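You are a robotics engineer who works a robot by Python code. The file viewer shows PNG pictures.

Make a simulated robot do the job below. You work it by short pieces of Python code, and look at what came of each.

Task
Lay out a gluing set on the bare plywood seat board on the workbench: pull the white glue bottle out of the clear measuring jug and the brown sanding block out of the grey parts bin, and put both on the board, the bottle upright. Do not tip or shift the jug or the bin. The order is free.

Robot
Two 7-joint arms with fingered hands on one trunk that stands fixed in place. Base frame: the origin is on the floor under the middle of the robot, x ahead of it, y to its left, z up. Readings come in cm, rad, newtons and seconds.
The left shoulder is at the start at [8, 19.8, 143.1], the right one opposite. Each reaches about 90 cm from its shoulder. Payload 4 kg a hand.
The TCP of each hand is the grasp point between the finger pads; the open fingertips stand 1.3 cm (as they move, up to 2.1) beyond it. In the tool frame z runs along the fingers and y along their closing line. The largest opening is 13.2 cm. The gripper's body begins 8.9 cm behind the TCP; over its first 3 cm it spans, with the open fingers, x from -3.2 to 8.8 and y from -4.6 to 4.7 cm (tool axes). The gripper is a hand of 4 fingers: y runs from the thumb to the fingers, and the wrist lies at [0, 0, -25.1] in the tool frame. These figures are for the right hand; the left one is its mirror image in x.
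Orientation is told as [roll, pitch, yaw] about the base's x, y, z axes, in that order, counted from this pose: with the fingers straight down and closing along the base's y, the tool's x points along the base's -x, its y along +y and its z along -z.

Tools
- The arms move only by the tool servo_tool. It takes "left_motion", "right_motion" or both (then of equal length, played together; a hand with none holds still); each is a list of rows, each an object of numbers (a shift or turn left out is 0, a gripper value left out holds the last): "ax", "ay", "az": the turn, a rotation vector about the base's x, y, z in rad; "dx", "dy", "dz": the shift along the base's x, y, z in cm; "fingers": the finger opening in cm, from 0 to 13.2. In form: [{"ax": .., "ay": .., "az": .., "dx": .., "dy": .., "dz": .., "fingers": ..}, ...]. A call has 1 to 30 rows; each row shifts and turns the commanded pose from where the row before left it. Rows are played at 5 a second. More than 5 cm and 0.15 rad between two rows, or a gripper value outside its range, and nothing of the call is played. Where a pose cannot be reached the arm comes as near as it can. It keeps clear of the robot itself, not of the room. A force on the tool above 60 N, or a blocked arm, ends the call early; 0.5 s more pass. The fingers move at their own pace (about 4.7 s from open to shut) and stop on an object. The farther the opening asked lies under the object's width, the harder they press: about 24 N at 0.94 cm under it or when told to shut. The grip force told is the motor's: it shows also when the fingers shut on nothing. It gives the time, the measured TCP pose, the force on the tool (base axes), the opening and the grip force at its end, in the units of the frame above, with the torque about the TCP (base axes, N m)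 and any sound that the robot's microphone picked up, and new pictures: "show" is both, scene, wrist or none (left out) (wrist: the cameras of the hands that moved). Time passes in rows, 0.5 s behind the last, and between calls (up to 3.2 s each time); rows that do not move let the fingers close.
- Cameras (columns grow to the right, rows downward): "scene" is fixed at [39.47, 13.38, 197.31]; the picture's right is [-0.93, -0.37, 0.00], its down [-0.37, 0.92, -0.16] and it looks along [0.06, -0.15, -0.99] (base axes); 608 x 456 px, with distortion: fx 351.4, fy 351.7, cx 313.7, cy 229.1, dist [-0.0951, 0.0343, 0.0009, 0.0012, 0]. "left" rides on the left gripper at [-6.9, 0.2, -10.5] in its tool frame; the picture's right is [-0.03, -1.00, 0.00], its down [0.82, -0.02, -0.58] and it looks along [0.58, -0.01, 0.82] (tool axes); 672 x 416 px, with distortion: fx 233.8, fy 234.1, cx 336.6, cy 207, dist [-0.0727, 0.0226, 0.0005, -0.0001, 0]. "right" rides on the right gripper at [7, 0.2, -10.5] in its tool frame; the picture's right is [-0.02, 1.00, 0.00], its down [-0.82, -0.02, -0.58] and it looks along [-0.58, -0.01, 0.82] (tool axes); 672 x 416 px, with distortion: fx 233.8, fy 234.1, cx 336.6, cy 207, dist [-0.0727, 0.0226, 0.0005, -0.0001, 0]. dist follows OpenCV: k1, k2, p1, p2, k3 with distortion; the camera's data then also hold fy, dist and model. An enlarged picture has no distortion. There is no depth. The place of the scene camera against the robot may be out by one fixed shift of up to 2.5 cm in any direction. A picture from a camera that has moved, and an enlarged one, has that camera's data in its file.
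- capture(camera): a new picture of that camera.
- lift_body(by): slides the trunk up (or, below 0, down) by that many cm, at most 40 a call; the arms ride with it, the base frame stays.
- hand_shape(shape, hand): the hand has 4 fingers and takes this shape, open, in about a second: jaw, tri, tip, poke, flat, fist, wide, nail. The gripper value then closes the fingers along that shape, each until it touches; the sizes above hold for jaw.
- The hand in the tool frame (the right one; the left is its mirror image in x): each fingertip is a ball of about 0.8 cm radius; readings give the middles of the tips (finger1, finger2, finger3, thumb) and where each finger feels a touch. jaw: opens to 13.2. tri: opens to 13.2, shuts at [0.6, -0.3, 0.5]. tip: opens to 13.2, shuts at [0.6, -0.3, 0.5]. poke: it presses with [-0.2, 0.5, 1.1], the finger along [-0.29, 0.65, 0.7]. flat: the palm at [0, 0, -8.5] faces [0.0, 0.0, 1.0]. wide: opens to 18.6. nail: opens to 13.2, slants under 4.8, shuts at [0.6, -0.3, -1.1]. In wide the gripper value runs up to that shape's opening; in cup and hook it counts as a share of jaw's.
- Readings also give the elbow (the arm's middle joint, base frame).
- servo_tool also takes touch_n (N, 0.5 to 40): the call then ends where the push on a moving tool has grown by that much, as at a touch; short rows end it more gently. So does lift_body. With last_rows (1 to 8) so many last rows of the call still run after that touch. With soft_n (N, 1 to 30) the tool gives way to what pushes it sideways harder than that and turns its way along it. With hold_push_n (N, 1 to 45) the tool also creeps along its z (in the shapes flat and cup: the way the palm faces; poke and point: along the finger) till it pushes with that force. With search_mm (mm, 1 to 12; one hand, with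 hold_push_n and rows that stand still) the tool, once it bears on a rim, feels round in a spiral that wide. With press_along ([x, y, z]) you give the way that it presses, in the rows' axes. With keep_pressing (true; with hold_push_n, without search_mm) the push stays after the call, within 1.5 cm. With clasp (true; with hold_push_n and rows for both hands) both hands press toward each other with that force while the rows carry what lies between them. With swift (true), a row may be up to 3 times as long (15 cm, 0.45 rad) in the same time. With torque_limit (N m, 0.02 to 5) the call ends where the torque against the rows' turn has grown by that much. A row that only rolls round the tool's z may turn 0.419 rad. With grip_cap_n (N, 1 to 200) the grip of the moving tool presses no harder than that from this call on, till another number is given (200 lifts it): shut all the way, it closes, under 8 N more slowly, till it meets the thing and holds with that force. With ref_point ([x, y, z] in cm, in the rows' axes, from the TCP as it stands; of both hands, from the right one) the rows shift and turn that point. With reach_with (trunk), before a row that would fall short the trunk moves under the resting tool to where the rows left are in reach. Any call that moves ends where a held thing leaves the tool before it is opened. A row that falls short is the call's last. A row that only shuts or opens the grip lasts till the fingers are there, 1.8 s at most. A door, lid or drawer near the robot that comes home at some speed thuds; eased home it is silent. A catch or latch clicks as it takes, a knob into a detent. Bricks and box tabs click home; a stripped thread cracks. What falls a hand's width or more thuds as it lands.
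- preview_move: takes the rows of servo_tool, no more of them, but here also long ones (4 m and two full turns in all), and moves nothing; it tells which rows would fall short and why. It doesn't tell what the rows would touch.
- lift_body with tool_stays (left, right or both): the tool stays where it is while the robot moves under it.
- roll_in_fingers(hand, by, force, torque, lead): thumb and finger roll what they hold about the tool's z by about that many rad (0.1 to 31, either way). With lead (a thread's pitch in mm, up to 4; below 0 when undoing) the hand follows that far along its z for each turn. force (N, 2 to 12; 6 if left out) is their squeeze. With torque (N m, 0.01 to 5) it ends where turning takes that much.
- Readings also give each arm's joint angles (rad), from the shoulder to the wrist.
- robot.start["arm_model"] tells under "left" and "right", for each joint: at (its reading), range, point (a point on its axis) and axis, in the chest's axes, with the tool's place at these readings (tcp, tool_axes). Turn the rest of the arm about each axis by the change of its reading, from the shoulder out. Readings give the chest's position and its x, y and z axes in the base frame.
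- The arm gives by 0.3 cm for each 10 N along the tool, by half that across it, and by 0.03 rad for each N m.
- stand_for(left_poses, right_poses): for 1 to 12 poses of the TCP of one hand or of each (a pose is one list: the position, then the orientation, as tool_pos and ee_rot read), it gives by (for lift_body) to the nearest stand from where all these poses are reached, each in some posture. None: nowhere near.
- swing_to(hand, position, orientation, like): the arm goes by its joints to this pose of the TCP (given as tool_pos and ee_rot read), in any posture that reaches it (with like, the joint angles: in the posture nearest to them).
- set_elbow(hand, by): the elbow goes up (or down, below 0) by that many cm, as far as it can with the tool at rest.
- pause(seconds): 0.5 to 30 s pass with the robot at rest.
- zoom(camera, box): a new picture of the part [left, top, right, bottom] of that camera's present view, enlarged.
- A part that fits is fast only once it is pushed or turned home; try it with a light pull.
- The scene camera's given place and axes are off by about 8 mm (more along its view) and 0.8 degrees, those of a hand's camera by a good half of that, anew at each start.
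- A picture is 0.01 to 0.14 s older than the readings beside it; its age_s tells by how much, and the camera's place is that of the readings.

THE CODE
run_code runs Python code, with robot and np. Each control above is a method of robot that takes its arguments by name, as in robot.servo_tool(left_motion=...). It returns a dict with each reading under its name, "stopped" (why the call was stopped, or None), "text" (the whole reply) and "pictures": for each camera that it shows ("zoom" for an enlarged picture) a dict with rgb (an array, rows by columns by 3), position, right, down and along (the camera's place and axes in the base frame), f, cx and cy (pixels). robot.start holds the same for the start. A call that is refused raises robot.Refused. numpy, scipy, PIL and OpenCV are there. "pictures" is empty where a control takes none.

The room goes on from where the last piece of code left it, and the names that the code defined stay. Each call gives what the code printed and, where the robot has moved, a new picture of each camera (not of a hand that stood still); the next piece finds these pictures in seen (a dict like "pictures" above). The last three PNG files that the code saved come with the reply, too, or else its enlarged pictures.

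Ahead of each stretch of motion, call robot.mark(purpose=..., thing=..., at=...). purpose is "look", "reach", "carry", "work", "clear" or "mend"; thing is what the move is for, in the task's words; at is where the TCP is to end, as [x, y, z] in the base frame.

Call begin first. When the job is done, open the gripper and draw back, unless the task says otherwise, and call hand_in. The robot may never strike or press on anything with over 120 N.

Request:
begin()

```text
The code runs in /workdir/runs/start0.
time: 0.0
left_tool_pos: [36.39, 13.71, 107.89]
left_ee_rot: [0.003, 0.002, -0.001]
left_ft_force: [0.3, 0.4, 0.0]
left_wrist_torque: [-0.03, 0.01, -0.04]
left_opening: 13.19
left_finger_force: 0.0
left_shape: jaw
left_fingertips: [[-1.79, 7.44, 0.51], [1.8, 7.36, 0.52], [1.76, -7.32, 0.47], [-1.88, -7.44, 0.54]]
left_joint angles: [-0.206, -0.92, 1.607, 1.363, 1.885, 2.819, -2.62]
left_elbow: [8.07, 19.88, 122.35]
right_tool_pos: [35.63, -48.4, 107.87]
right_ee_rot: [-0.001, 0.0, -0.001]
right_ft_force: [-0.1, 0.4, 0.0]
right_wrist_torque: [0.01, -0.01, -0.03]
right_opening: 13.18
right_finger_force: 0.1
right_shape: jaw
right_fingertips: [[1.79, 7.39, 0.49], [-1.78, 7.43, 0.49], [-1.77, -7.42, 0.48], [1.79, -7.31, 0.48]]
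right_joint angles: [0.803, -0.349, 1.429, 0.955, 1.93, 2.77, -0.443]
right_elbow: [15.7, -27.29, 122.73]
trunk travel left (down, up): [-84.0, 0.0]
chest position: [0.2, -0.2, 142.97]
chest axes: [[1.0, 0.0004, -0.0011], [-0.0004, 1.0, 0.0007], [0.0011, -0.0007, 1.0]]
at 0 s; pictures: scene, right, left
```

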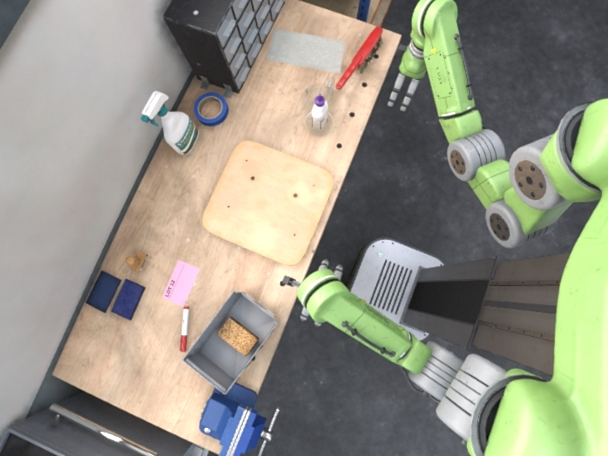

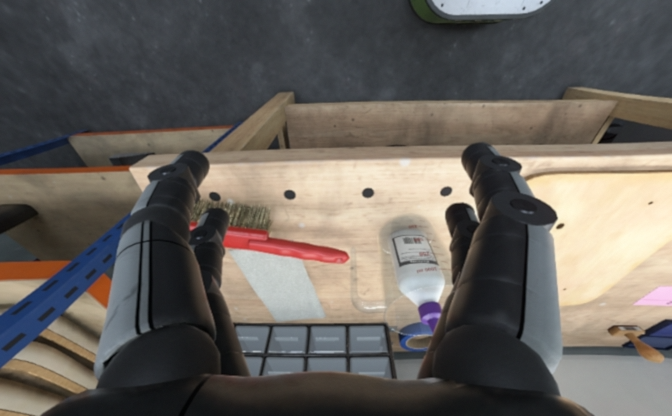

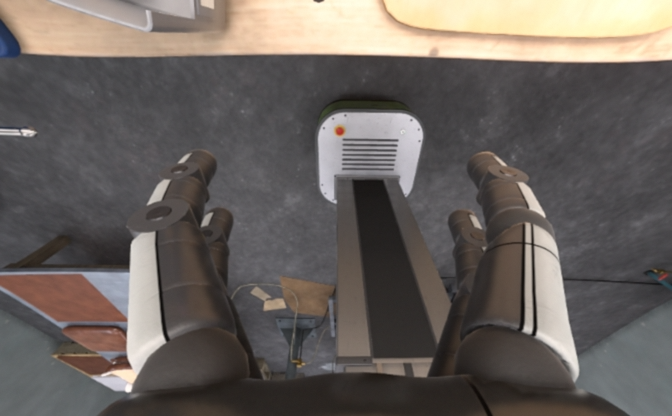

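```python
import json
from PIL import Image
print(robot.start.keys())
for k,v in robot.start['pictures'].items():
    print(k,{a:(b if a!='rgb' else b.shape) for a,b in v.items()})
print(robot.start['arm_model'])
z1=robot.zoom(camera='scene',box=[280,65,370,155])
z2=robot.zoom(camera='scene',box=[175,280,295,400])
z3=robot.zoom(camera='right',box=[330,190,490,350])
for z in (z1,z2,z3):
    print(z['text'], {a:(b if a!='rgb' else b.shape) for a,b in z['pictures']['zoom'].items()})
```

```text
dict_keys(['stopped', 'text', 'time', 'left_tool_pos', 'left_ee_rot', 'left_ft_force', 'left_wrist_torque', 'left_opening', 'left_finger_force', 'left_shape', 'left_fingertips', 'left_joint angles', 'left_elbow', 'right_tool_pos', 'right_ee_rot', 'right_ft_force', 'right_wrist_torque', 'right_opening', 'right_finger_force', 'right_shape', 'right_fingertips', 'right_joint angles', 'right_elbow', 'trunk travel left (down, up)', 'chest position', 'chest axes', 'pictures', 'arm_model'])
scene {'position': array([ 39.47,  13.38, 197.31]), 'right': array([-0.9281, -0.3723,  0.    ]), 'down': array([-0.3677,  0.9167, -0.1565]), 'along': array([ 0.0583, -0.1452, -0.9877]), 'f': 351.4, 'cx': 313.7, 'cy': 229.1, 'fy': 351.7, 'dist': array([-0.0951,  0.0343,  0.0009,  0.0012,  0.    ]), 'model': 'radial', 'age_s': 0.08, 'rgb': (456, 608, 3)}
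right {'position': array([ 28.66, -48.26, 118.37]), 'right': array([2.450e-02, 9.997e-01, 4.000e-04]), 'down': array([ 0.8177, -0.0202,  0.5753]), 'along': array([ 0.5751, -0.0138, -0.8179]), 'f': 233.8, 'cx': 336.6, 'cy': 207.0, 'fy': 234.1, 'dist': array([-0.0727,  0.0226,  0.0005, -0.0001,  0.    ]), 'model': 'radial', 'age_s': 0.055, 'rgb': (416, 672, 3)}
left {'position': array([ 43.18,  13.77, 118.29]), 'right': array([ 2.620e-02, -9.997e-01, -6.000e-04]), 'down': array([-0.8155, -0.0218,  0.5784]), 'along': array([-0.5782, -0.0146, -0.8158]), 'f': 233.8, 'cx': 336.6, 'cy': 207.0, 'fy': 234.1, 'dist': array([-0.0727,  0.0226,  0.0005, -0.0001,  0.    ]), 'model': 'radial', 'age_s': 0.053, 'rgb': (416, 672, 3)}
{'left': {'at': [-0.2063, -0.91979, 1.60727, 1.3624, 1.88513, 2.81923, -2.62044], 'range': [[-1.8675, 1.8675], [-1.15192, 2.16421], [-0.45379, 1.65806], [0.03491, 2.56563], [-2.86234, 2.86234], [-2.86234, 2.86234], [-3.00197, 3.00197]], 'point': [[7.83, 19.87, 10.01], [7.84, 19.86, 0.01], [-5.23, 22.59, -10.19], [7.94, 19.83, -20.86], [18.05, 17.71, -19.54], [36.06, 13.95, -9.96], [36.07, 13.94, -16.96]], 'axis': [[-0.0011, 0.0007, 1.0], [-0.2049, -0.9788, 0.0005], [-0.2049, -0.9788, 0.0005], [-0.2049, -0.9788, 0.0005], [-0.8681, 0.1815, -0.4621], [-0.7517, 0.4311, 0.499], [-0.0011, 0.0007, 1.0]], 'slides': [False, False, False, False, False, False, False], 'tcp': [36.09, 13.93, -35.09], 'tool_axes': [[-1.0, -0.0004, -0.0011], [-0.0004, 1.0, -0.0007], [0.0011, -0.0007, -1.0]]}, 'right': {'at': [0.8032, -0.34959, 1.43012, 0.95539, 1.93033, 2.77001, -0.44366], 'range': [[-1.8675, 1.8675], [-1.15192, 2.16421], [-0.45379, 1.65806], [0.03491, 2.56563], [-2.86234, 2.86234], [-2.86234, 2.86234], [-3.00197, 3.00197]], 'point': [[7.83, -19.64, 10.04], [7.84, -19.65, 0.04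], [3.86, -15.52, -15.75], [15.33, -27.4, -20.46], [22.51, -34.85, -19.28], [35.38, -48.18, -9.95], [35.39, -48.19, -16.95]], 'axis': [[0.0011, -0.0007, -1.0], [-0.7196, -0.6944, -0.0003], [-0.7196, -0.6944, -0.0003], [-0.7196, -0.6944, -0.0003], [0.6201, -0.6428, 0.4498], [0.7827, -0.3721, -0.4989], [0.0013, -0.0008, -1.0]], 'slides': [False, False, False, False, False, False, False], 'tcp': [35.41, -48.2, -35.09], 'tool_axes': [[-1.0, -0.0001, -0.0013], [-0.0001, 1.0, -0.0008], [0.0013, -0.0008, -1.0]]}}
4.86 times; it has an f, cx and cy of its own {'position': array([ 39.47,  13.38, 197.31]), 'right': array([-0.9281, -0.3723,  0.    ]), 'down': array([-0.3677,  0.9167, -0.1565]), 'along': array([ 0.0583, -0.1452, -0.9877]), 'f': 1709.5, 'cx': 248.2, 'cy': 816.1, 'age_s': 0.08, 'rgb': (454, 608, 3)}
3.62 times; it has an f, cx and cy of its own {'position': array([ 39.47,  13.38, 197.31]), 'right': array([-0.9281, -0.3723,  0.    ]), 'down': array([-0.3677,  0.9167, -0.1565]), 'along': array([ 0.0583, -0.1452, -0.9877]), 'f': 1270.6, 'cx': 597.7, 'cy': -184.3, 'age_s': 0.08, 'rgb': (454, 608, 3)}
2.49 times; it has an f, cx and cy of its own {'position': array([ 28.66, -48.26, 118.37]), 'right': array([2.450e-02, 9.997e-01, 4.000e-04]), 'down': array([ 0.8177, -0.0202,  0.5753]), 'along': array([ 0.5751, -0.0138, -0.8179]), 'f': 581.8, 'cx': 144.2, 'cy': 43.5, 'age_s': 0.055, 'rgb': (416, 672, 3)}
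at 0 s; pictures: 002_zoom.png, 003_zoom.png, 004_zoom.png
```

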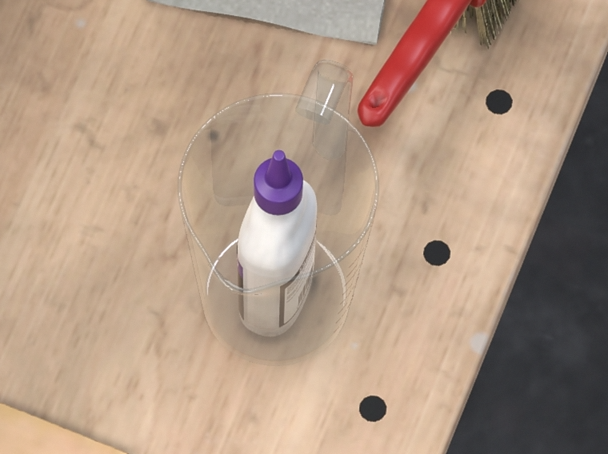

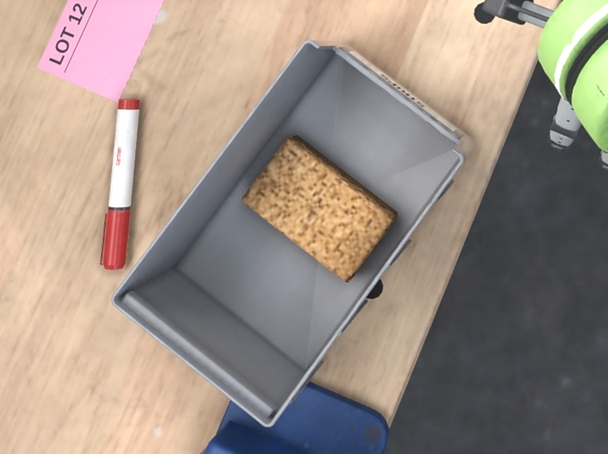

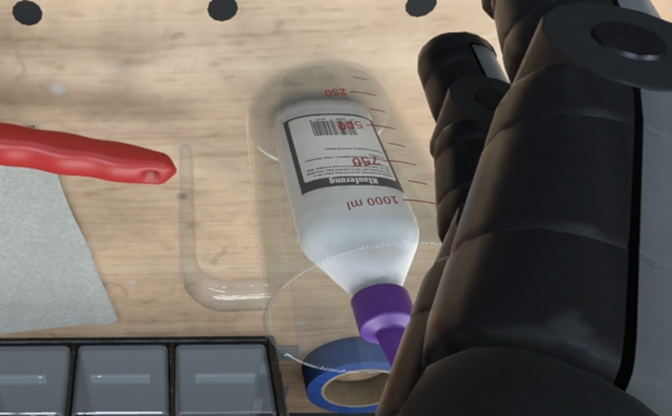

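```python
import cv2
def ray(p,u,v):
    if 'dist' in p:
        K=np.array([[p['f'],0,p['cx']],[0,p.get('fy',p['f']),p['cy']],[0,0,1.]])
        x,y=cv2.undistortPointsIter(np.array([[[u,v]]],float),K,np.array(p['dist']),None,None,(3,100,1e-9))[0,0]
    else:
        x,y=(u-p['cx'])/p['f'],(v-p['cy'])/p['f']
    d=p['right']*x+p['down']*y+p['along']
    return np.array(p['position'],float),d/np.linalg.norm(d)
def onz(p,u,v,z):
    o,d=ray(p,u,v); return o+d*(z-o[2])/d[2]
def tri(*obs):
    A=np.zeros((3,3));b=np.zeros(3);R=[]
    for p,u,v in obs:
        o,d=ray(p,u,v);M=np.eye(3)-np.outer(d,d);A+=M;b+=M@o;R.append((o,M))
    x=np.linalg.solve(A,b)
    return x.round(2),[round(float(np.linalg.norm(M@(x-o))),2) for o,M in R]
def proj(p,X):
    X=np.atleast_2d(np.array(X,float))-p['position']
    c=np.stack([X@p['right'],X@p['down'],X@p['along']],1)
    K=np.array([[p['f'],0,p['cx']],[0,p.get('fy',p['f']),p['cy']],[0,0,1.]])
    return cv2.projectPoints(c,np.zeros(3),np.zeros(3),K,np.array(p.get('dist',np.zeros(5)),float))[0][:,0]
S=robot.start['pictures']['scene'];R0=robot.start['pictures']['right'];L0=robot.start['pictures']['left']
Z1=z1['pictures']['zoom'];Z2=z2['pictures']['zoom'];Z3=z3['pictures']['zoom']
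print('holes',tri((Z1,498.5,101.5),(Z3,27.5,12)),tri((Z1,436.5,253),(Z3,222,8)),tri((Z1,372.5,408),(Z3,421,4)))
print('brush hole',tri((Z1,377,102),(Z3,152,176)))
print('cap top',tri((Z1,278.5,180),(Z3,386,328)))
z4=robot.zoom(camera='right',box=[180,140,480,260])
z5=robot.zoom(camera='scene',box=[190,130,350,275])
z6=robot.zoom(camera='left',box=[0,0,340,100])
Z4,Z5,Z6=[z['pictures']['zoom'] for z in (z4,z5,z6)]
```

```text
holes (array([ 48.5 , -56.4 ,  86.59]), [0.19, 0.19]) (array([ 48.37, -43.95,  86.98]), [0.27, 0.27]) (array([ 48.24, -31.64,  87.4 ]), [0.37, 0.37])
brush hole (array([ 55.24, -48.51,  94.5 ]), [0.1, 0.1])
cap top (array([ 57.64, -36.78, 102.63]), [0.05, 0.05])
at 0 s; pictures: 005_zoom.png, 006_zoom.png, 007_zoom.png
```

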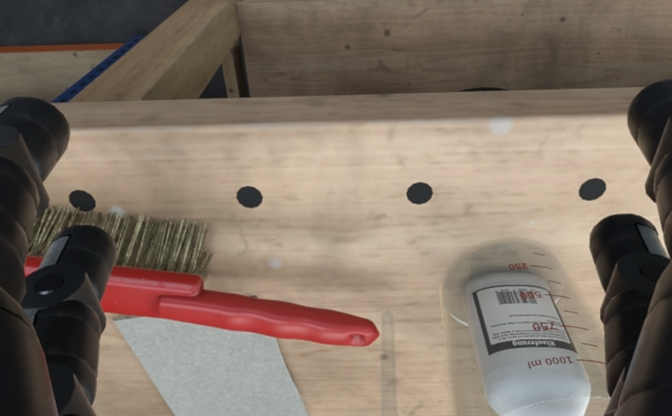

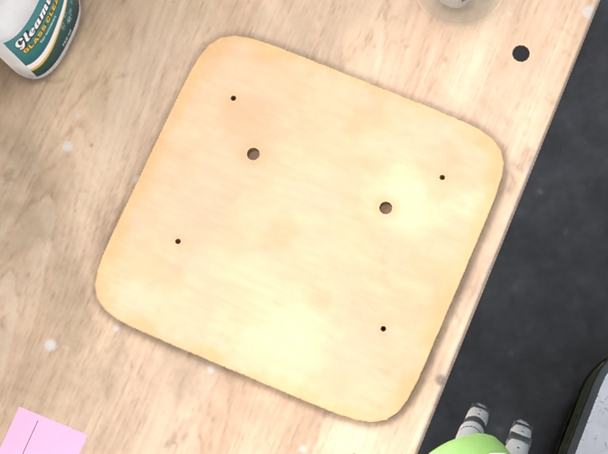

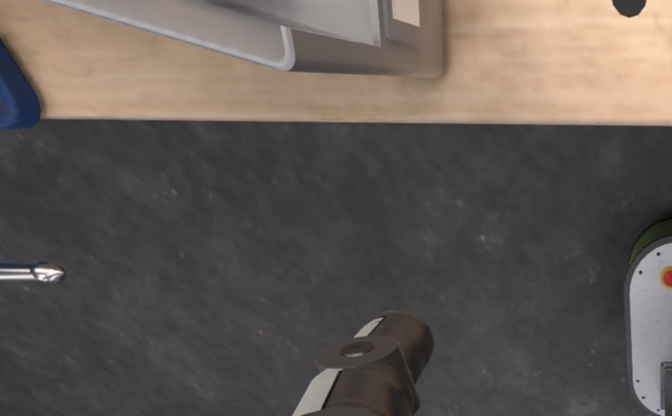

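```python
from scipy.spatial.transform import Rotation as Rot
R_DOWN=np.diag([-1.,1,-1])
def Rtool(rpy): return Rot.from_euler('xyz',rpy).as_matrix()@R_DOWN
def tips(r,h): return np.array(r[h+'_tool_pos'])+np.array(r[h+'_fingertips'])@Rtool(r[h+'_ee_rot']).T
def draw(p,pts,name,scale=1,lines=None):
    im=np.ascontiguousarray(p['rgb']).copy()
    if scale!=1: im=cv2.resize(im,None,fx=scale,fy=scale,interpolation=cv2.INTER_CUBIC)
    if pts is not None:
        for u,v in proj(p,pts): cv2.circle(im,(int(round((u+.5)*scale-.5)),int(round((v+.5)*scale-.5))),2,(255,0,0),-1)
    for L in (lines or []):
        q=(proj(p,L)+.5)*scale-.5
        cv2.polylines(im,[np.round(q).astype(np.int32)],False,(0,255,0),1)
    Image.fromarray(im).save(name)
za=robot.zoom(camera='scene',box=[365,50,441,126])['pictures']['zoom']
zb=robot.zoom(camera='scene',box=[275,250,351,326])['pictures']['zoom']
zc=robot.zoom(camera='right',box=[370,270,460,345])['pictures']['zoom']
draw(za,tips(robot.start,'right'),'a.png');draw(zb,tips(robot.start,'left'),'b.png');draw(zc,None,'c.png')
```

```text
at 0 s; pictures: a.png, b.png, c.png
```

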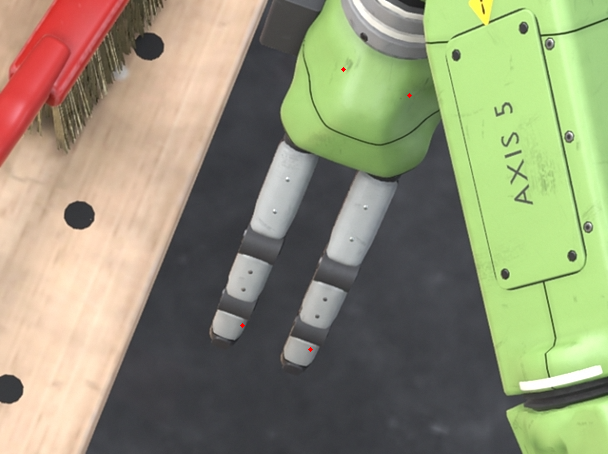

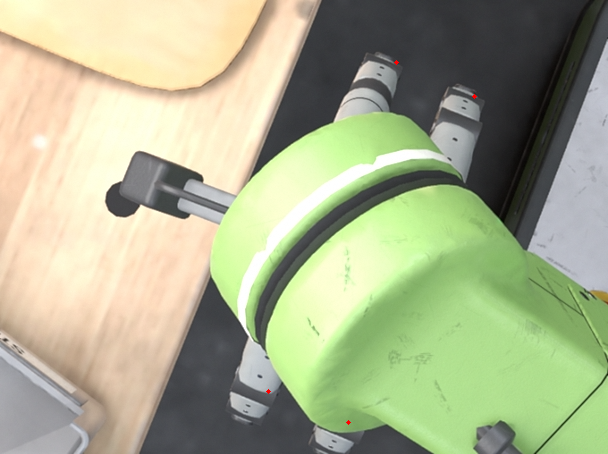

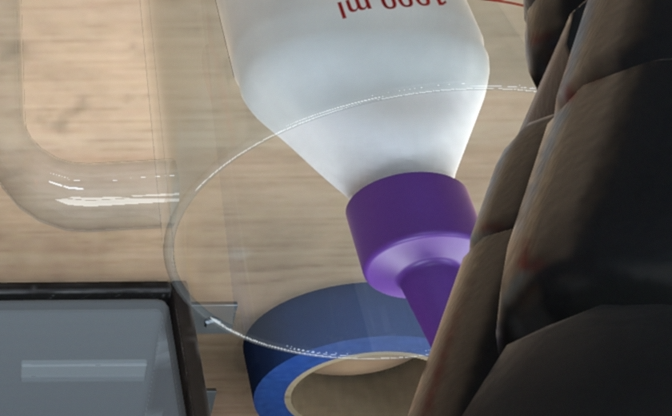

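```python
from scipy.optimize import least_squares
def corr(p,x):
    q=dict(p);Rm=Rot.from_rotvec(x[3:6]).as_matrix()
    q['position']=p['position']+x[:3]
    for k in('right','down','along'): q[k]=Rm@p[k]
    return q
tr=tips(robot.start,'right');tl=tips(robot.start,'left')
print(tr,tl,proj(za,tr),proj(zb,tl))
H=[((498.5,101.5),(249.5,196.5)),((436.5,253),(419.5,193)),((372.5,408),(592.5,189))]
def res(x):
    r=[]
    r+=list((proj(corr(za,x),tr[:2])-np.array([[296,356],[225,329]])).ravel()/4)
    r+=list((proj(corr(zb,x),tl)-np.array([[247,405],[331,440],[461,100],[380,68]])).ravel()/5)
    r+=list(x[:3]/1.3)+list(x[3:6]/0.01)
    xr=x[6:12]; r+=list(xr[:3]/0.3)+list(xr[3:]/0.006)
    zb_=x[12]
    for a,b in H:
        P=onz(corr(Z1,x),*a,zb_); r+=list((proj(corr(Z4,xr),P)[0]-np.array(b))/1.0)
    return r
s=least_squares(res,np.r_[np.zeros(12),87]);print(s.x.round(4),s.cost)
XS=s.x[:6];XR=s.x[6:12];ZB=s.x[12]
cs=lambda p:corr(p,XS)
cr=lambda p:corr(p,XR)
print('cap top',tri((cs(Z1),278.5,180),(cr(zc),424,266)))
# rim
rim1=[(179,190),(378,188),(280,94),(270,291),(205,258),(350,258),(210,122),(350,120)]
rim2=[(535,90),(440,87),(340,108),(260,140),(200,187),(170,250),(185,295),(240,337),(300,353),(400,357)]
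def rr(x):
    return [np.linalg.norm(onz(cs(Z1),*a,x[2])[:2]-x[:2])-x[3] for a in rim1]+[np.linalg.norm(onz(cr(zc),*a,x[2])[:2]-x[:2])-x[3] for a in rim2]
s2=least_squares(rr,[57,-37,100,6]);print('rim',s2.x.round(2),s2.fun.round(2))
for n,uv in dict(a=(222,30),b=(512,145),c=(392,432),d=(88,305),h1=(253,154),h2=(385.5,208)).items(): print('board',n,onz(cs(Z5),*uv,ZB+1.2).round(1))
for uv in [(293,137),(243,201),(347,281),(397,217)]: print('block',onz(cs(Z2),*uv,ZB+3.3).round(1))
for uv in [(308,41),(112,299),(269,427),(464,157)]: print('bin rim',onz(cs(Z2),*uv,ZB+11).round(1))
print(tri((cs(Z2),464,157),(Z6,290,70)))
```

```text
[[ 33.8473904  -41.00870739 107.37261025]
 [ 37.41742862 -40.97227743 107.37257025]
 [ 37.39257864 -55.82224258 107.39742024]
 [ 33.83269042 -55.70868269 107.39731024]] [[ 38.18646167  21.14970378 107.39874324]
 [ 34.59637019  21.07332419 107.3956833 ]
 [ 34.62170193   6.39320758 107.40156313]
 [ 38.26143232   6.26977833 107.32392359]] [[310.45076647 349.21445318]
 [241.6041624  324.60564398]
 [342.50080031  68.8305732 ]
 [408.89560645  94.85081968]] [[267.91494071 391.33238279]
 [347.96388618 422.30665971]
 [473.71973517  95.7780492 ]
 [395.84405975  61.63152268]]
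[-7.31000e-02 -3.18700e-01 -5.75900e-01 -4.20000e-03  5.10000e-03
 -1.60000e-03  1.72100e-01 -1.27900e-01  7.71000e-02 -2.10000e-03
 -2.70000e-03 -3.60000e-03  8.81506e+01] 3.6568302593201474
cap top (array([ 56.93, -37.17, 103.16]), [0.14, 0.14])
rim [ 56.8  -36.84 102.62   6.06] [-0.2  -0.12 -0.01  0.47  0.13  0.07 -0.22  0.09 -0.38 -0.18 -0.09  0.08
  0.14  0.19  0.15  0.11 -0.02 -0.2 ]
board a [ 77.6 -22.3  89.4]
board b [ 44.9 -22.   89.4]
board c [45.3  9.9 89.4]
board d [78.4  9.4 89.4]
board h1 [ 69.3 -11.2  89.4]
board h2 [ 54.5 -10.9  89.4]
block [58.1 30.6 91.5]
block [59.8 36.6 91.5]
block [49.6 39.2 91.5]
block [47.9 33.2 91.5]
bin rim [58.6 22.4 99.2]
bin rim [64.3 44.8 99.2]
bin rim [50.1 48.6 99.2]
bin rim [44.3 25.9 99.2]
(array([ 44.08,  25.77, 100.27]), [0.2, 0.2])
at 0 s; pictures: none, as the robot has not moved
```

```python
from scipy.interpolate import CubicSpline, PchipInterpolator
def circ(c,r,n=60): 
    t=np.linspace(0,2*np.pi,n);return np.c_[c[0]+r*np.cos(t),c[1]+r*np.sin(t),np.full(n,c[2])]
Ls=[circ(s2.x[:3],s2.x[3]),circ([56.93,-37.17,102.9],1.45),circ([56.93,-37.17,101.1],1.45)]
draw(cs(Z1),None,'a.png',2,Ls);draw(cr(zc),None,'b.png',1.5,Ls)
last={'r':robot.start}
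def path(h,way,n,rpy=None,fingers=None,r=None,rot_span=(0,1),ease=True):
    r=r or last['r']
    P=np.array([r[h+'_tool_pos']]+list(way),float)
    d=np.r_[0,np.cumsum(np.linalg.norm(np.diff(P,axis=0),axis=1))]
    sp=PchipInterpolator(d/d[-1],P)
    t=np.linspace(0,1,n+1); s=(0.35*t+0.65*(3*t**2-2*t**3)) if ease else t
    Q=sp(s);D=np.diff(Q,axis=0)
    rv=np.zeros(3) if rpy is None else (Rot.from_euler('xyz',rpy)*Rot.from_euler('xyz',r[h+'_ee_rot']).inv()).as_rotvec()
    a=np.diff(np.clip((s-rot_span[0])/(rot_span[1]-rot_span[0]),0,1))
    rows=[]
    for i in range(n):
        row=dict(dx=D[i,0],dy=D[i,1],dz=D[i,2],ax=rv[0]*a[i],ay=rv[1]*a[i],az=rv[2]*a[i])
        if fingers is not None: row['fingers']=fingers
        rows.append({k:round(float(v),4) for k,v in row.items()})
    return rows
def show(r,h):
    last['r']=r
    print('stopped:',r['stopped'])
    for k in r:
        if k.startswith(h) or k in('time','chest position') or 'sound' in k or 'touch' in k: print(' ',k,r[k])
rows=path('right',[[46,-42.7,111.8],[56.9,-37.15,111.5]],15,rpy=[0,0,0],fingers=4.5)
print(robot.preview_move(right_motion=rows+[dict(dz=-9),dict(dz=17.5),dict(dx=4.5,dy=24),dict(dz=-16.5)])['text'])
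print(robot.preview_move(left_motion=[dict(dx=16,dy=21,dz=0,ay=-0.2,az=-0.25),dict(dx=1.5,dz=-18),dict(dz=15),dict(dx=6,dy=-33,az=.25),dict(dz=-14)])['text'])
```

```text
every row is in reach
right fingertips at the last pose, as now bent (base frame): [[59.5, -5.6, 103.0], [63.1, -5.6, 103.0], [63.1, -20.4, 103.0], [59.5, -20.4, 103.0]]
every row is in reach
left fingertips at the last pose, as now bent (base frame): [[61.6, 9.3, 91.0], [58.0, 9.3, 90.3], [58.1, -5.5, 89.9], [61.6, -5.5, 90.6]]
at 0 s; pictures: scene, a.png, b.png
```

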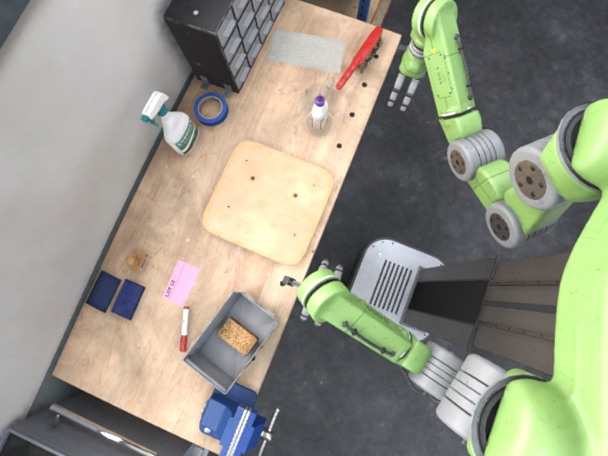

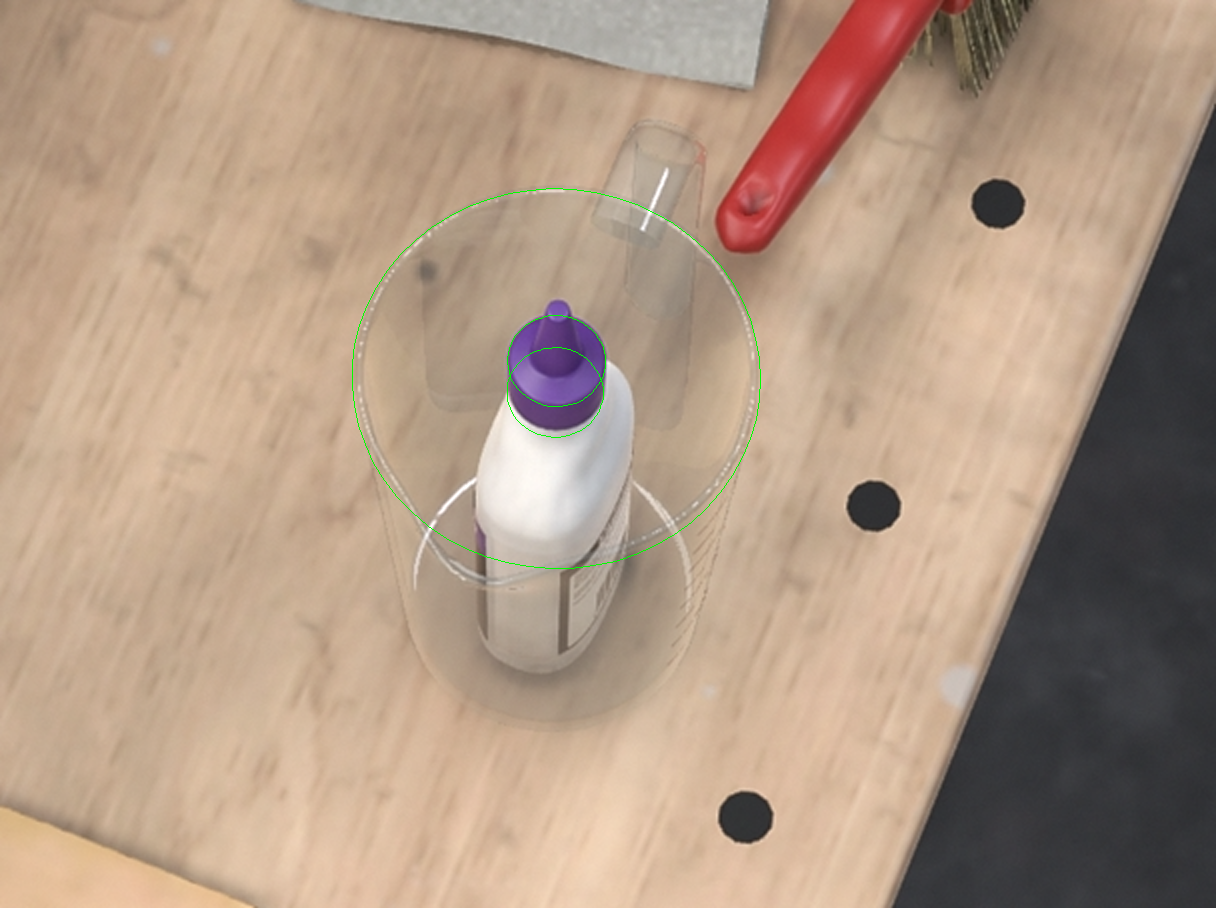

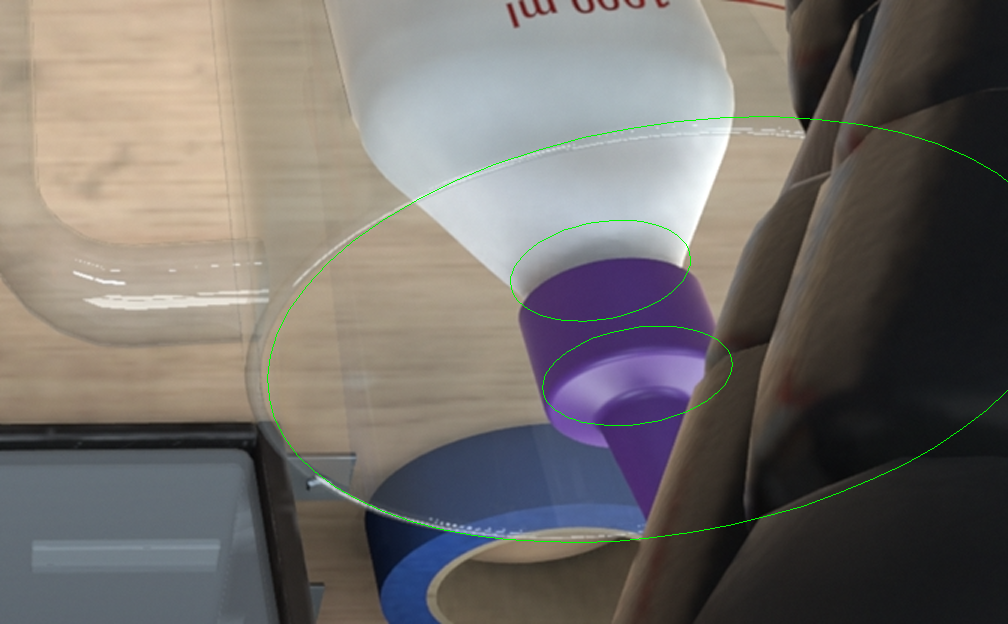

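```python
robot.mark(purpose='reach',thing='white glue bottle',at=[56.9,-37.15,103.0])
rows=path('right',[[46,-42.8,110.8],[56.9,-37.15,110.8]],15,rpy=[0,0,0],fingers=4.5)
r=robot.servo_tool(right_motion=rows,show='wrist');show(r,'right')
R1=r['pictures']['right'];r1=r
zd=robot.zoom(camera='right',box=[236,90,436,260])['pictures']['zoom']
ze=robot.zoom(camera='scene',box=[275,40,365,140])['pictures']['zoom']
```

```text
stopped: None
  time 4.2
  right_tool_pos [56.79, -36.91, 110.87]
  right_ee_rot [0.0, 0.0, 0.001]
  right_ft_force [0.7, -0.8, 0.2]
  right_wrist_torque [-0.04, 0.02, -0.01]
  right_opening 4.39
  right_finger_force 0.1
  right_shape jaw
  right_fingertips [[1.79, 2.98, 0.51], [-1.81, 3.0, 0.53], [-1.83, -2.95, 0.47], [1.77, -2.98, 0.48]]
  right_joint angles [0.339, 0.284, 1.148, 0.513, 2.128, 2.538, 0.216]
  right_elbow [28.53, -27.38, 128.23]
  right joints allow a turn about the tool's z of [2.967, -3.316]
  chest position [0.26, -0.16, 143.02]
at 4 s; pictures: scene, right, 015_zoom.png, 016_zoom.png
```

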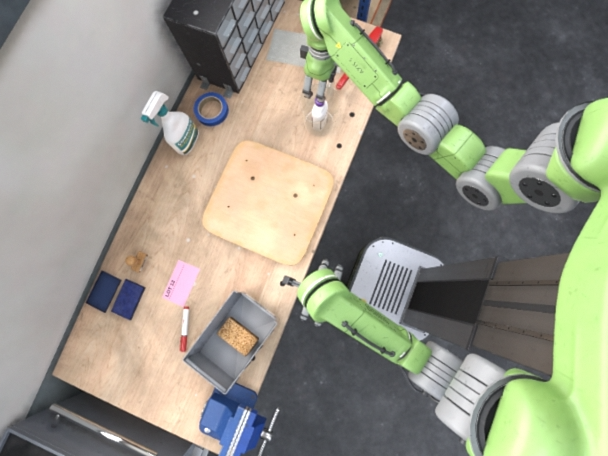

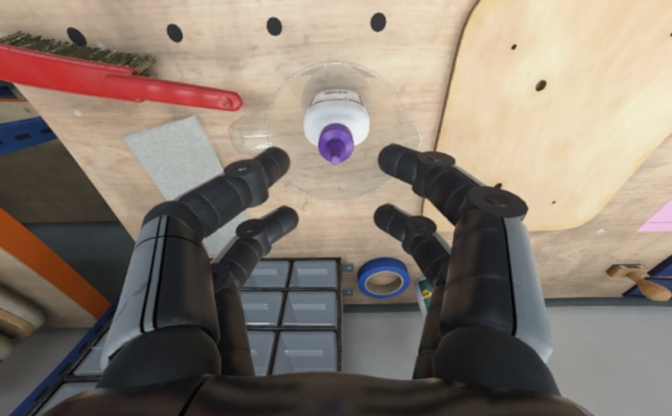

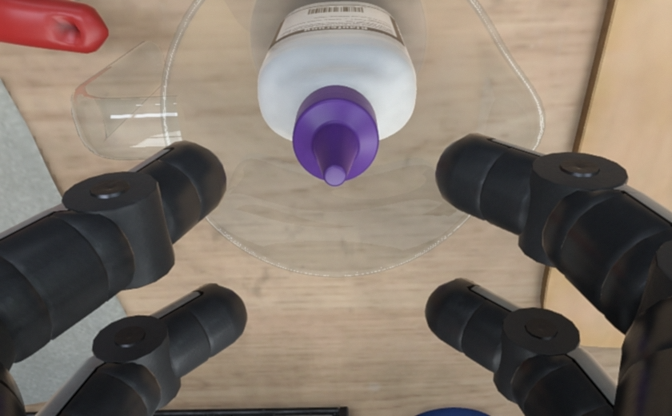

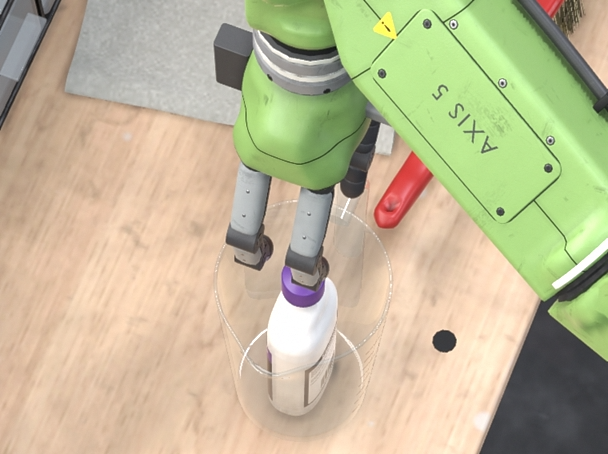

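```python
def corrh(p,x):
    # mount error in camera axes
    B=np.stack([p['right'],p['down'],p['along']],1)
    return corr(p,np.r_[B@x[:3],B@x[3:6]])
def blob(p,u,v,w=12,thr=90):
    g=p['rgb'].astype(float).mean(2);u=int(u);v=int(v)
    sub=g[max(v-w,0):v+w+1,max(u-w,0):u+w+1];m=sub<(sub.min()+np.median(sub[[0,-1]]))/2
    yy,xx=np.nonzero(m);return xx.mean()+max(u-w,0),yy.mean()+max(v-w,0)
t1=tips(r1,'right');print(proj(zd,t1))
obs={ 'h1':[('s',Z1,498.5,101.5),('r',Z4,249.5,196.5),('r',R1,*blob(R1,175,33))],
 'h2':[('s',Z1,436.5,253),('r',Z4,419.5,193),('r',R1,*blob(R1,274,26))],
 'h3':[('s',Z1,372.5,408),('r',Z4,592.5,189),('r',R1,*blob(R1,378,21))],
 'brush':[('s',Z1,377,102),('r',Z3,152,176),('r',zd,62,33)],
 'cap':[('s',Z1,278.5,180),('r',zc,426,266),('r',zd,335.5,140)],
 'bh':[('s',Z5,385.5,208),('r',R1,*blob(R1,541,85,8))],
 'bs':[('s',Z5,442,177.5),('r',R1,*blob(R1,514,47,5)),('r',R0,*blob(R0,561,226,4))][:2],
 'bs2':[('s',Z5,233,98),('r',R1,*blob(R1,553,202,4))],
 'tip':[('s',Z1,279,155),('r',zd,335,176)]}
obs['bh'].append(('r',R0,560.5,226))
names=list(obs)
P0=np.array([tri(*[(o[1],o[2],o[3]) for o in obs[n]])[0] for n in names])
def res(x):
    xs,xr=x[:6],x[6:12];P=x[12:].reshape(-1,3);r=[]
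    r+=list((proj(corr(za,xs),tr[:2])-np.array([[296,356],[225,329]])).ravel()/5)
    r+=list((proj(corr(zb,xs),tl)-np.array([[247,405],[331,440],[461,100],[380,68]])).ravel()/6)
    r+=list((proj(corrh(zd,xr),t1)-np.array([[477,174],[459,313],[213,317],[186,182]])).ravel()/4)
    r+=list(xs[:3]/1.3)+list(xs[3:]/0.01)+list(xr[:3]/0.3)+list(xr[3:]/0.006)
    for n,X in zip(names,P):
        for c,p,u,v in obs[n]:
            q=corr(p,xs) if c=='s' else corrh(p,xr)
            r+=list((proj(q,X)[0]-[u,v])/(p['f']*(0.0008 if c=='s' else 0.003)))
    r+=[(P[0,2]-P[1,2])/.05,(P[2,2]-P[1,2])/.05]
    return r
s=least_squares(res,np.r_[np.zeros(12),P0.ravel()]);print(s.cost,s.x[:12].round(4))
XS=s.x[:6];XR=s.x[6:12];cr=lambda p:corrh(p,XR)
PP=dict(zip(names,s.x[12:].reshape(-1,3)))
for n in names: print(n,PP[n].round(2))
c=PP['cap']
Ls=[circ(c,1.45),circ(c-[0,0,1.6],1.45)]
draw(cr(zd),t1,'a.png',1.5,Ls+[circ([c[0],c[1],102.7],6.05)]);draw(cr(zc),None,'b.png',1.5,Ls+[circ([c[0],c[1],102.7],6.05)])
```

```text
[[487.55905502 177.93997765]
 [469.64750399 311.2353462 ]
 [232.54122346 318.49800787]
 [208.66495421 186.3616513 ]]
601.9085458242383 [ 1.3295  2.8017 -4.0374 -0.0402  0.0277  0.0156  0.3898  0.1939  0.1759
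  0.0091 -0.0066  0.0157]
h1 [ 47.48 -55.73  88.14]
h2 [ 47.51 -43.73  88.15]
h3 [ 47.53 -31.75  88.17]
brush [ 54.46 -48.51  94.85]
cap [ 57.06 -36.73 102.47]
bh [ 54.17 -10.77  89.36]
bs [ 50.07 -15.8   89.38]
bs2 [ 67.59 -11.4   99.83]
tip [ 57.45 -36.86 104.22]
at 4 s; pictures: a.png, b.png
```

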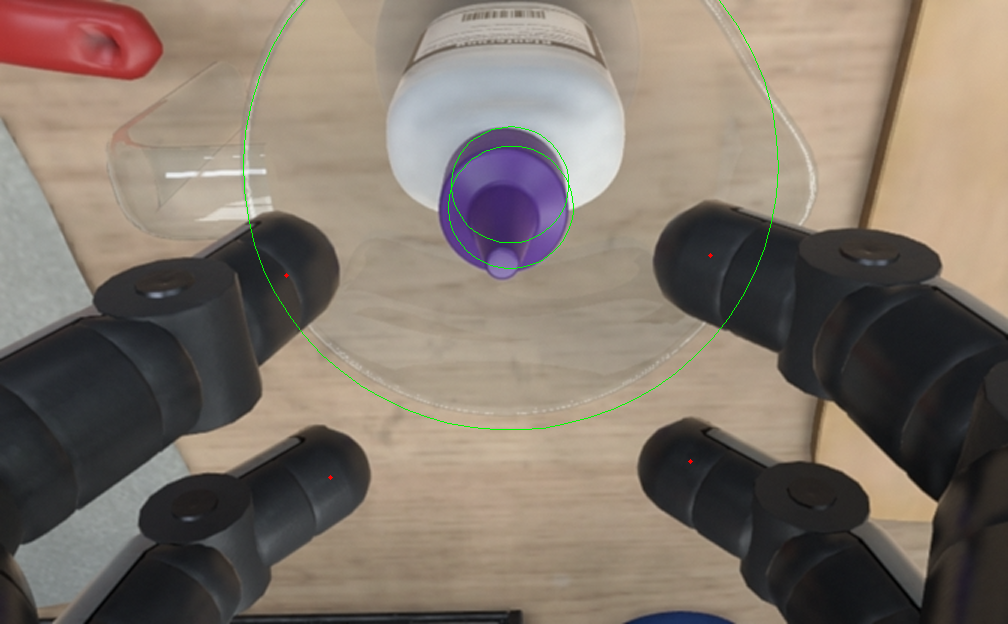

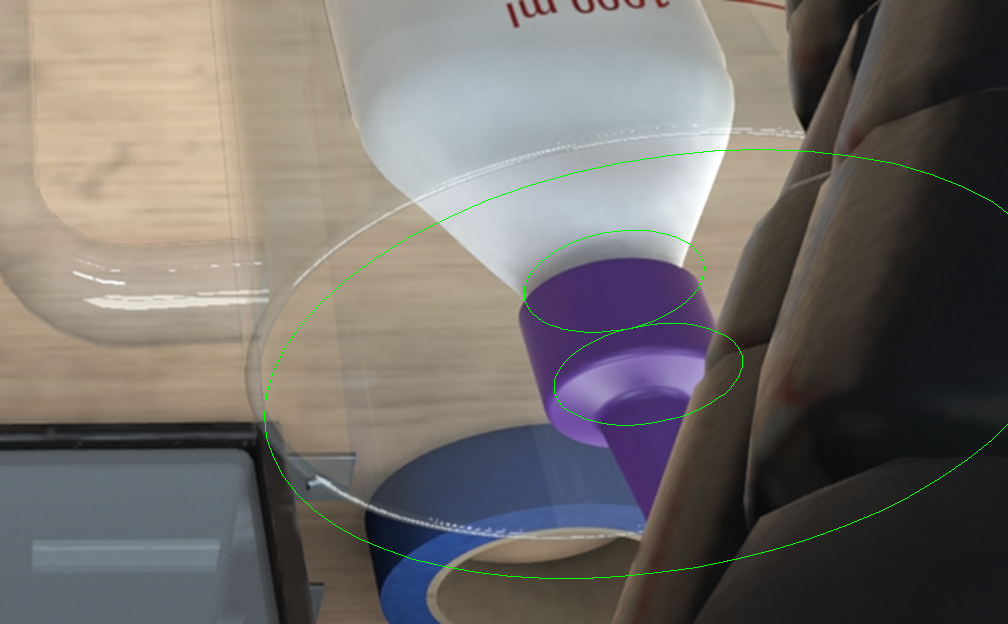

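```python
print({n:[(round(o[2],1),round(o[3],1)) for o in obs[n]] for n in obs})
obs.pop('bs2');names=list(obs)
P0=np.array([tri(*[(o[1],o[2],o[3]) for o in obs[n]])[0] for n in names])
s=least_squares(res,np.r_[np.zeros(12),P0.ravel()],loss='soft_l1');print(s.cost,s.x[:12].round(4));print(s.fun.round(1))
XS=s.x[:6];XR=s.x[6:12]
PP=dict(zip(names,s.x[12:].reshape(-1,3)))
for n in names: print(n,PP[n].round(2))
c=PP['cap']
Ls=[circ(c,1.45),circ(c-[0,0,1.6],1.45)]
draw(cr(zd),t1,'a.png',1.5,Ls+[circ([c[0],c[1],102.7],6.05)]);draw(cr(zc),None,'b.png',1.5,Ls+[circ([c[0],c[1],102.7],6.05)])
zf=robot.zoom(camera='right',box=[400,0,672,250])['pictures']['zoom']
draw(cr(zf),[onz(cs(Z5),*uv,89.4) for uv in [(233,98),(253,154),(178,241),(383,328),(385.5,208),(442,177.5)]],'c.png',1.5)
```

```text
{'h1': [(498.5, 101.5), (249.5, 196.5), (np.float64(174.2), np.float64(32.7))], 'h2': [(436.5, 253), (419.5, 193), (np.float64(273.9), np.float64(26.2))], 'h3': [(372.5, 408), (592.5, 189), (np.float64(377.9), np.float64(21.8))], 'brush': [(377, 102), (152, 176), (62, 33)], 'cap': [(278.5, 180), (426, 266), (335.5, 140)], 'bh': [(385.5, 208), (np.float64(540.6), np.float64(85.2)), (560.5, 226)], 'bs': [(442, 177.5), (np.float64(513.5), np.float64(46.5))], 'bs2': [(233, 98), (np.float64(553.0), np.float64(202.0))], 'tip': [(279, 155), (335, 176)]}
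14.441921954736102 [-0.3515 -1.1713  0.0189  0.007   0.0013 -0.002   0.4654 -0.0381  0.243
 -0.0051 -0.0115  0.0065]
[ 0.3 -1.   0.7 -0.5  1.  -0.9  0.4 -1.6 -0.4  0.5  0.2  0.2 -0.6 -0.2
  0.2 -0.8  1.4  0.4  1.   0.6 -0.3 -0.9  0.   0.7  0.1 -0.2  1.6 -0.1
  0.8 -0.9 -1.9  1.1  0.5  0.4 -0.2  0.8  0.1  0.1  0.1  0.3 -0.2  0.5
  0.  -0.1 -0.1  0.8 -0.4  0.4 -0.2 -0.2 -0.3 -1.  -1.2  0.5  2.6 -1.8
 -0.   0.3  0.1  0.1 -0.3  0.1 -0.3  0.1  0.1 -0.7 -0.3  0.5 -0.5 -0.1
 -0.  -0.4 -0.  -0.1  0.  -0.  -0.1  0.1]
h1 [ 47.77 -55.88  87.9 ]
h2 [ 47.84 -43.88  87.9 ]
h3 [ 47.89 -31.88  87.91]
brush [ 54.59 -48.53  95.17]
cap [ 56.95 -36.96 103.02]
bh [ 54.73 -10.75  89.03]
bs [ 50.55 -15.91  89.03]
tip [ 56.96 -36.94 105.88]
at 4 s; pictures: a.png, b.png, c.png
```

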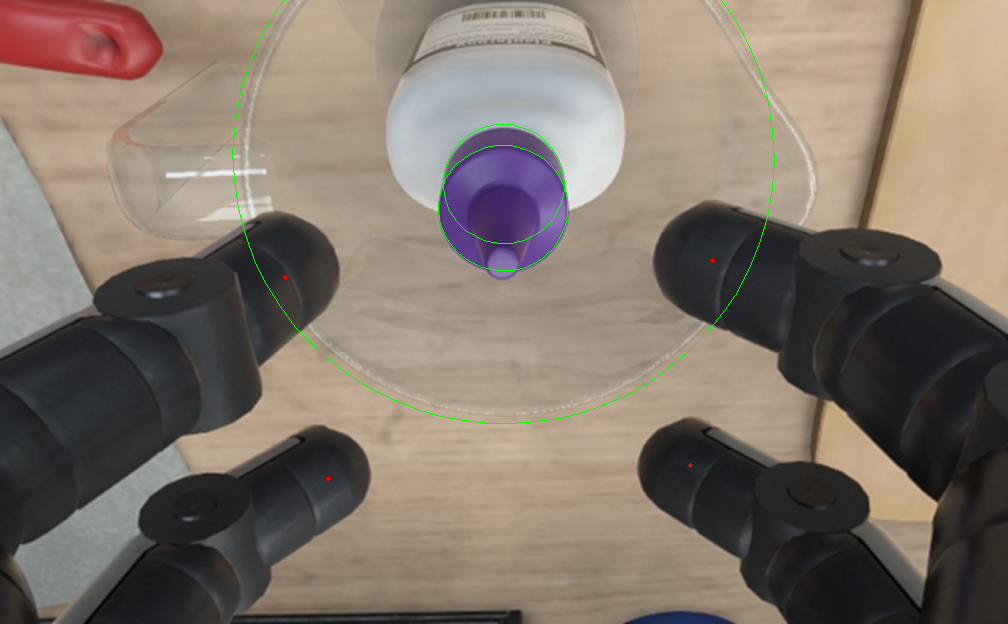

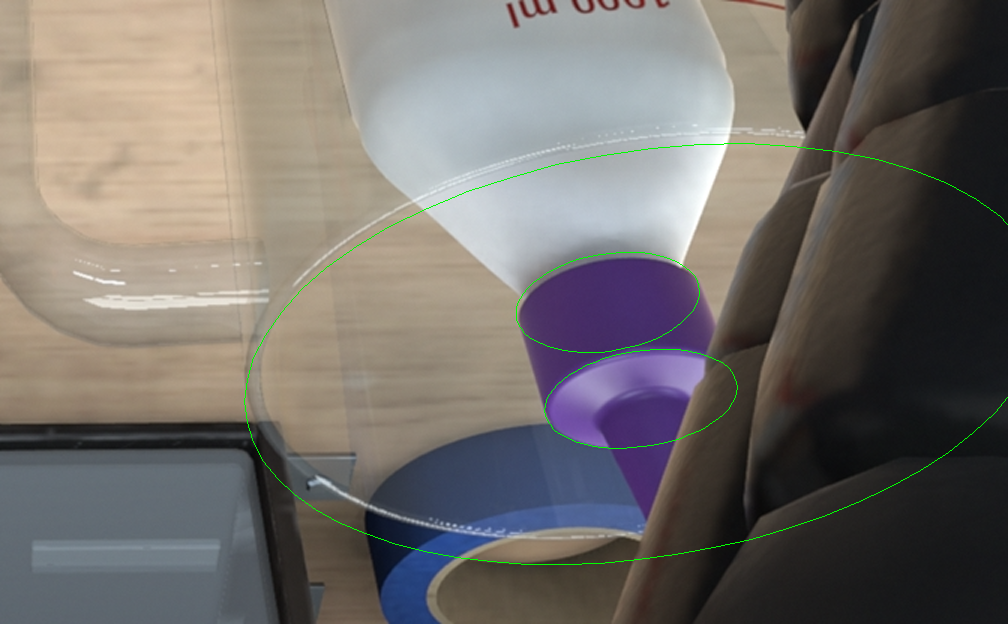

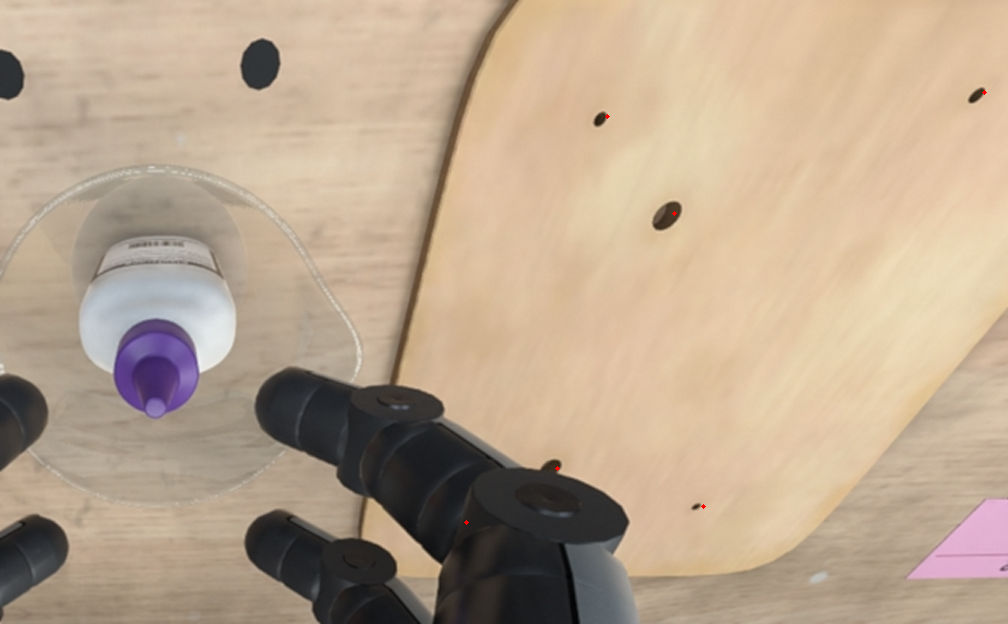

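```python
robot.mark(purpose='reach',thing='white glue bottle',at=[56.95,-36.96,102.65])
rows=path('right',[[56.93,-36.96,102.65]],8,fingers=3.6)
r=robot.servo_tool(right_motion=rows,touch_n=5,show='wrist');show(r,'right')
zg=robot.zoom(camera='right',box=[236,110,436,280])['pictures']['zoom']
draw(cr(zg),tips(r,'right'),'a.png',1.5,Ls)
```

```text
stopped: None
  time 8.0
  right_tool_pos [57.01, -37.2, 102.58]
  right_ee_rot [0.0, 0.002, -0.001]
  right_ft_force [-0.2, 0.2, -0.3]
  right_wrist_torque [0.03, 0.03, 0.02]
  right_opening 3.56
  right_finger_force 0.1
  right_shape jaw
  right_fingertips [[1.79, 2.58, 0.48], [-1.78, 2.62, 0.5], [-1.76, -2.63, 0.51], [1.78, -2.59, 0.44]]
  right_joint angles [0.344, 0.274, 0.895, 0.656, 2.297, 2.306, 0.382]
  right_elbow [28.2, -26.83, 123.87]
  right joints allow a turn about the tool's z of [2.793, -3.491]
  chest position [0.26, -0.17, 143.02]
at 8 s; pictures: scene, right, a.png
```

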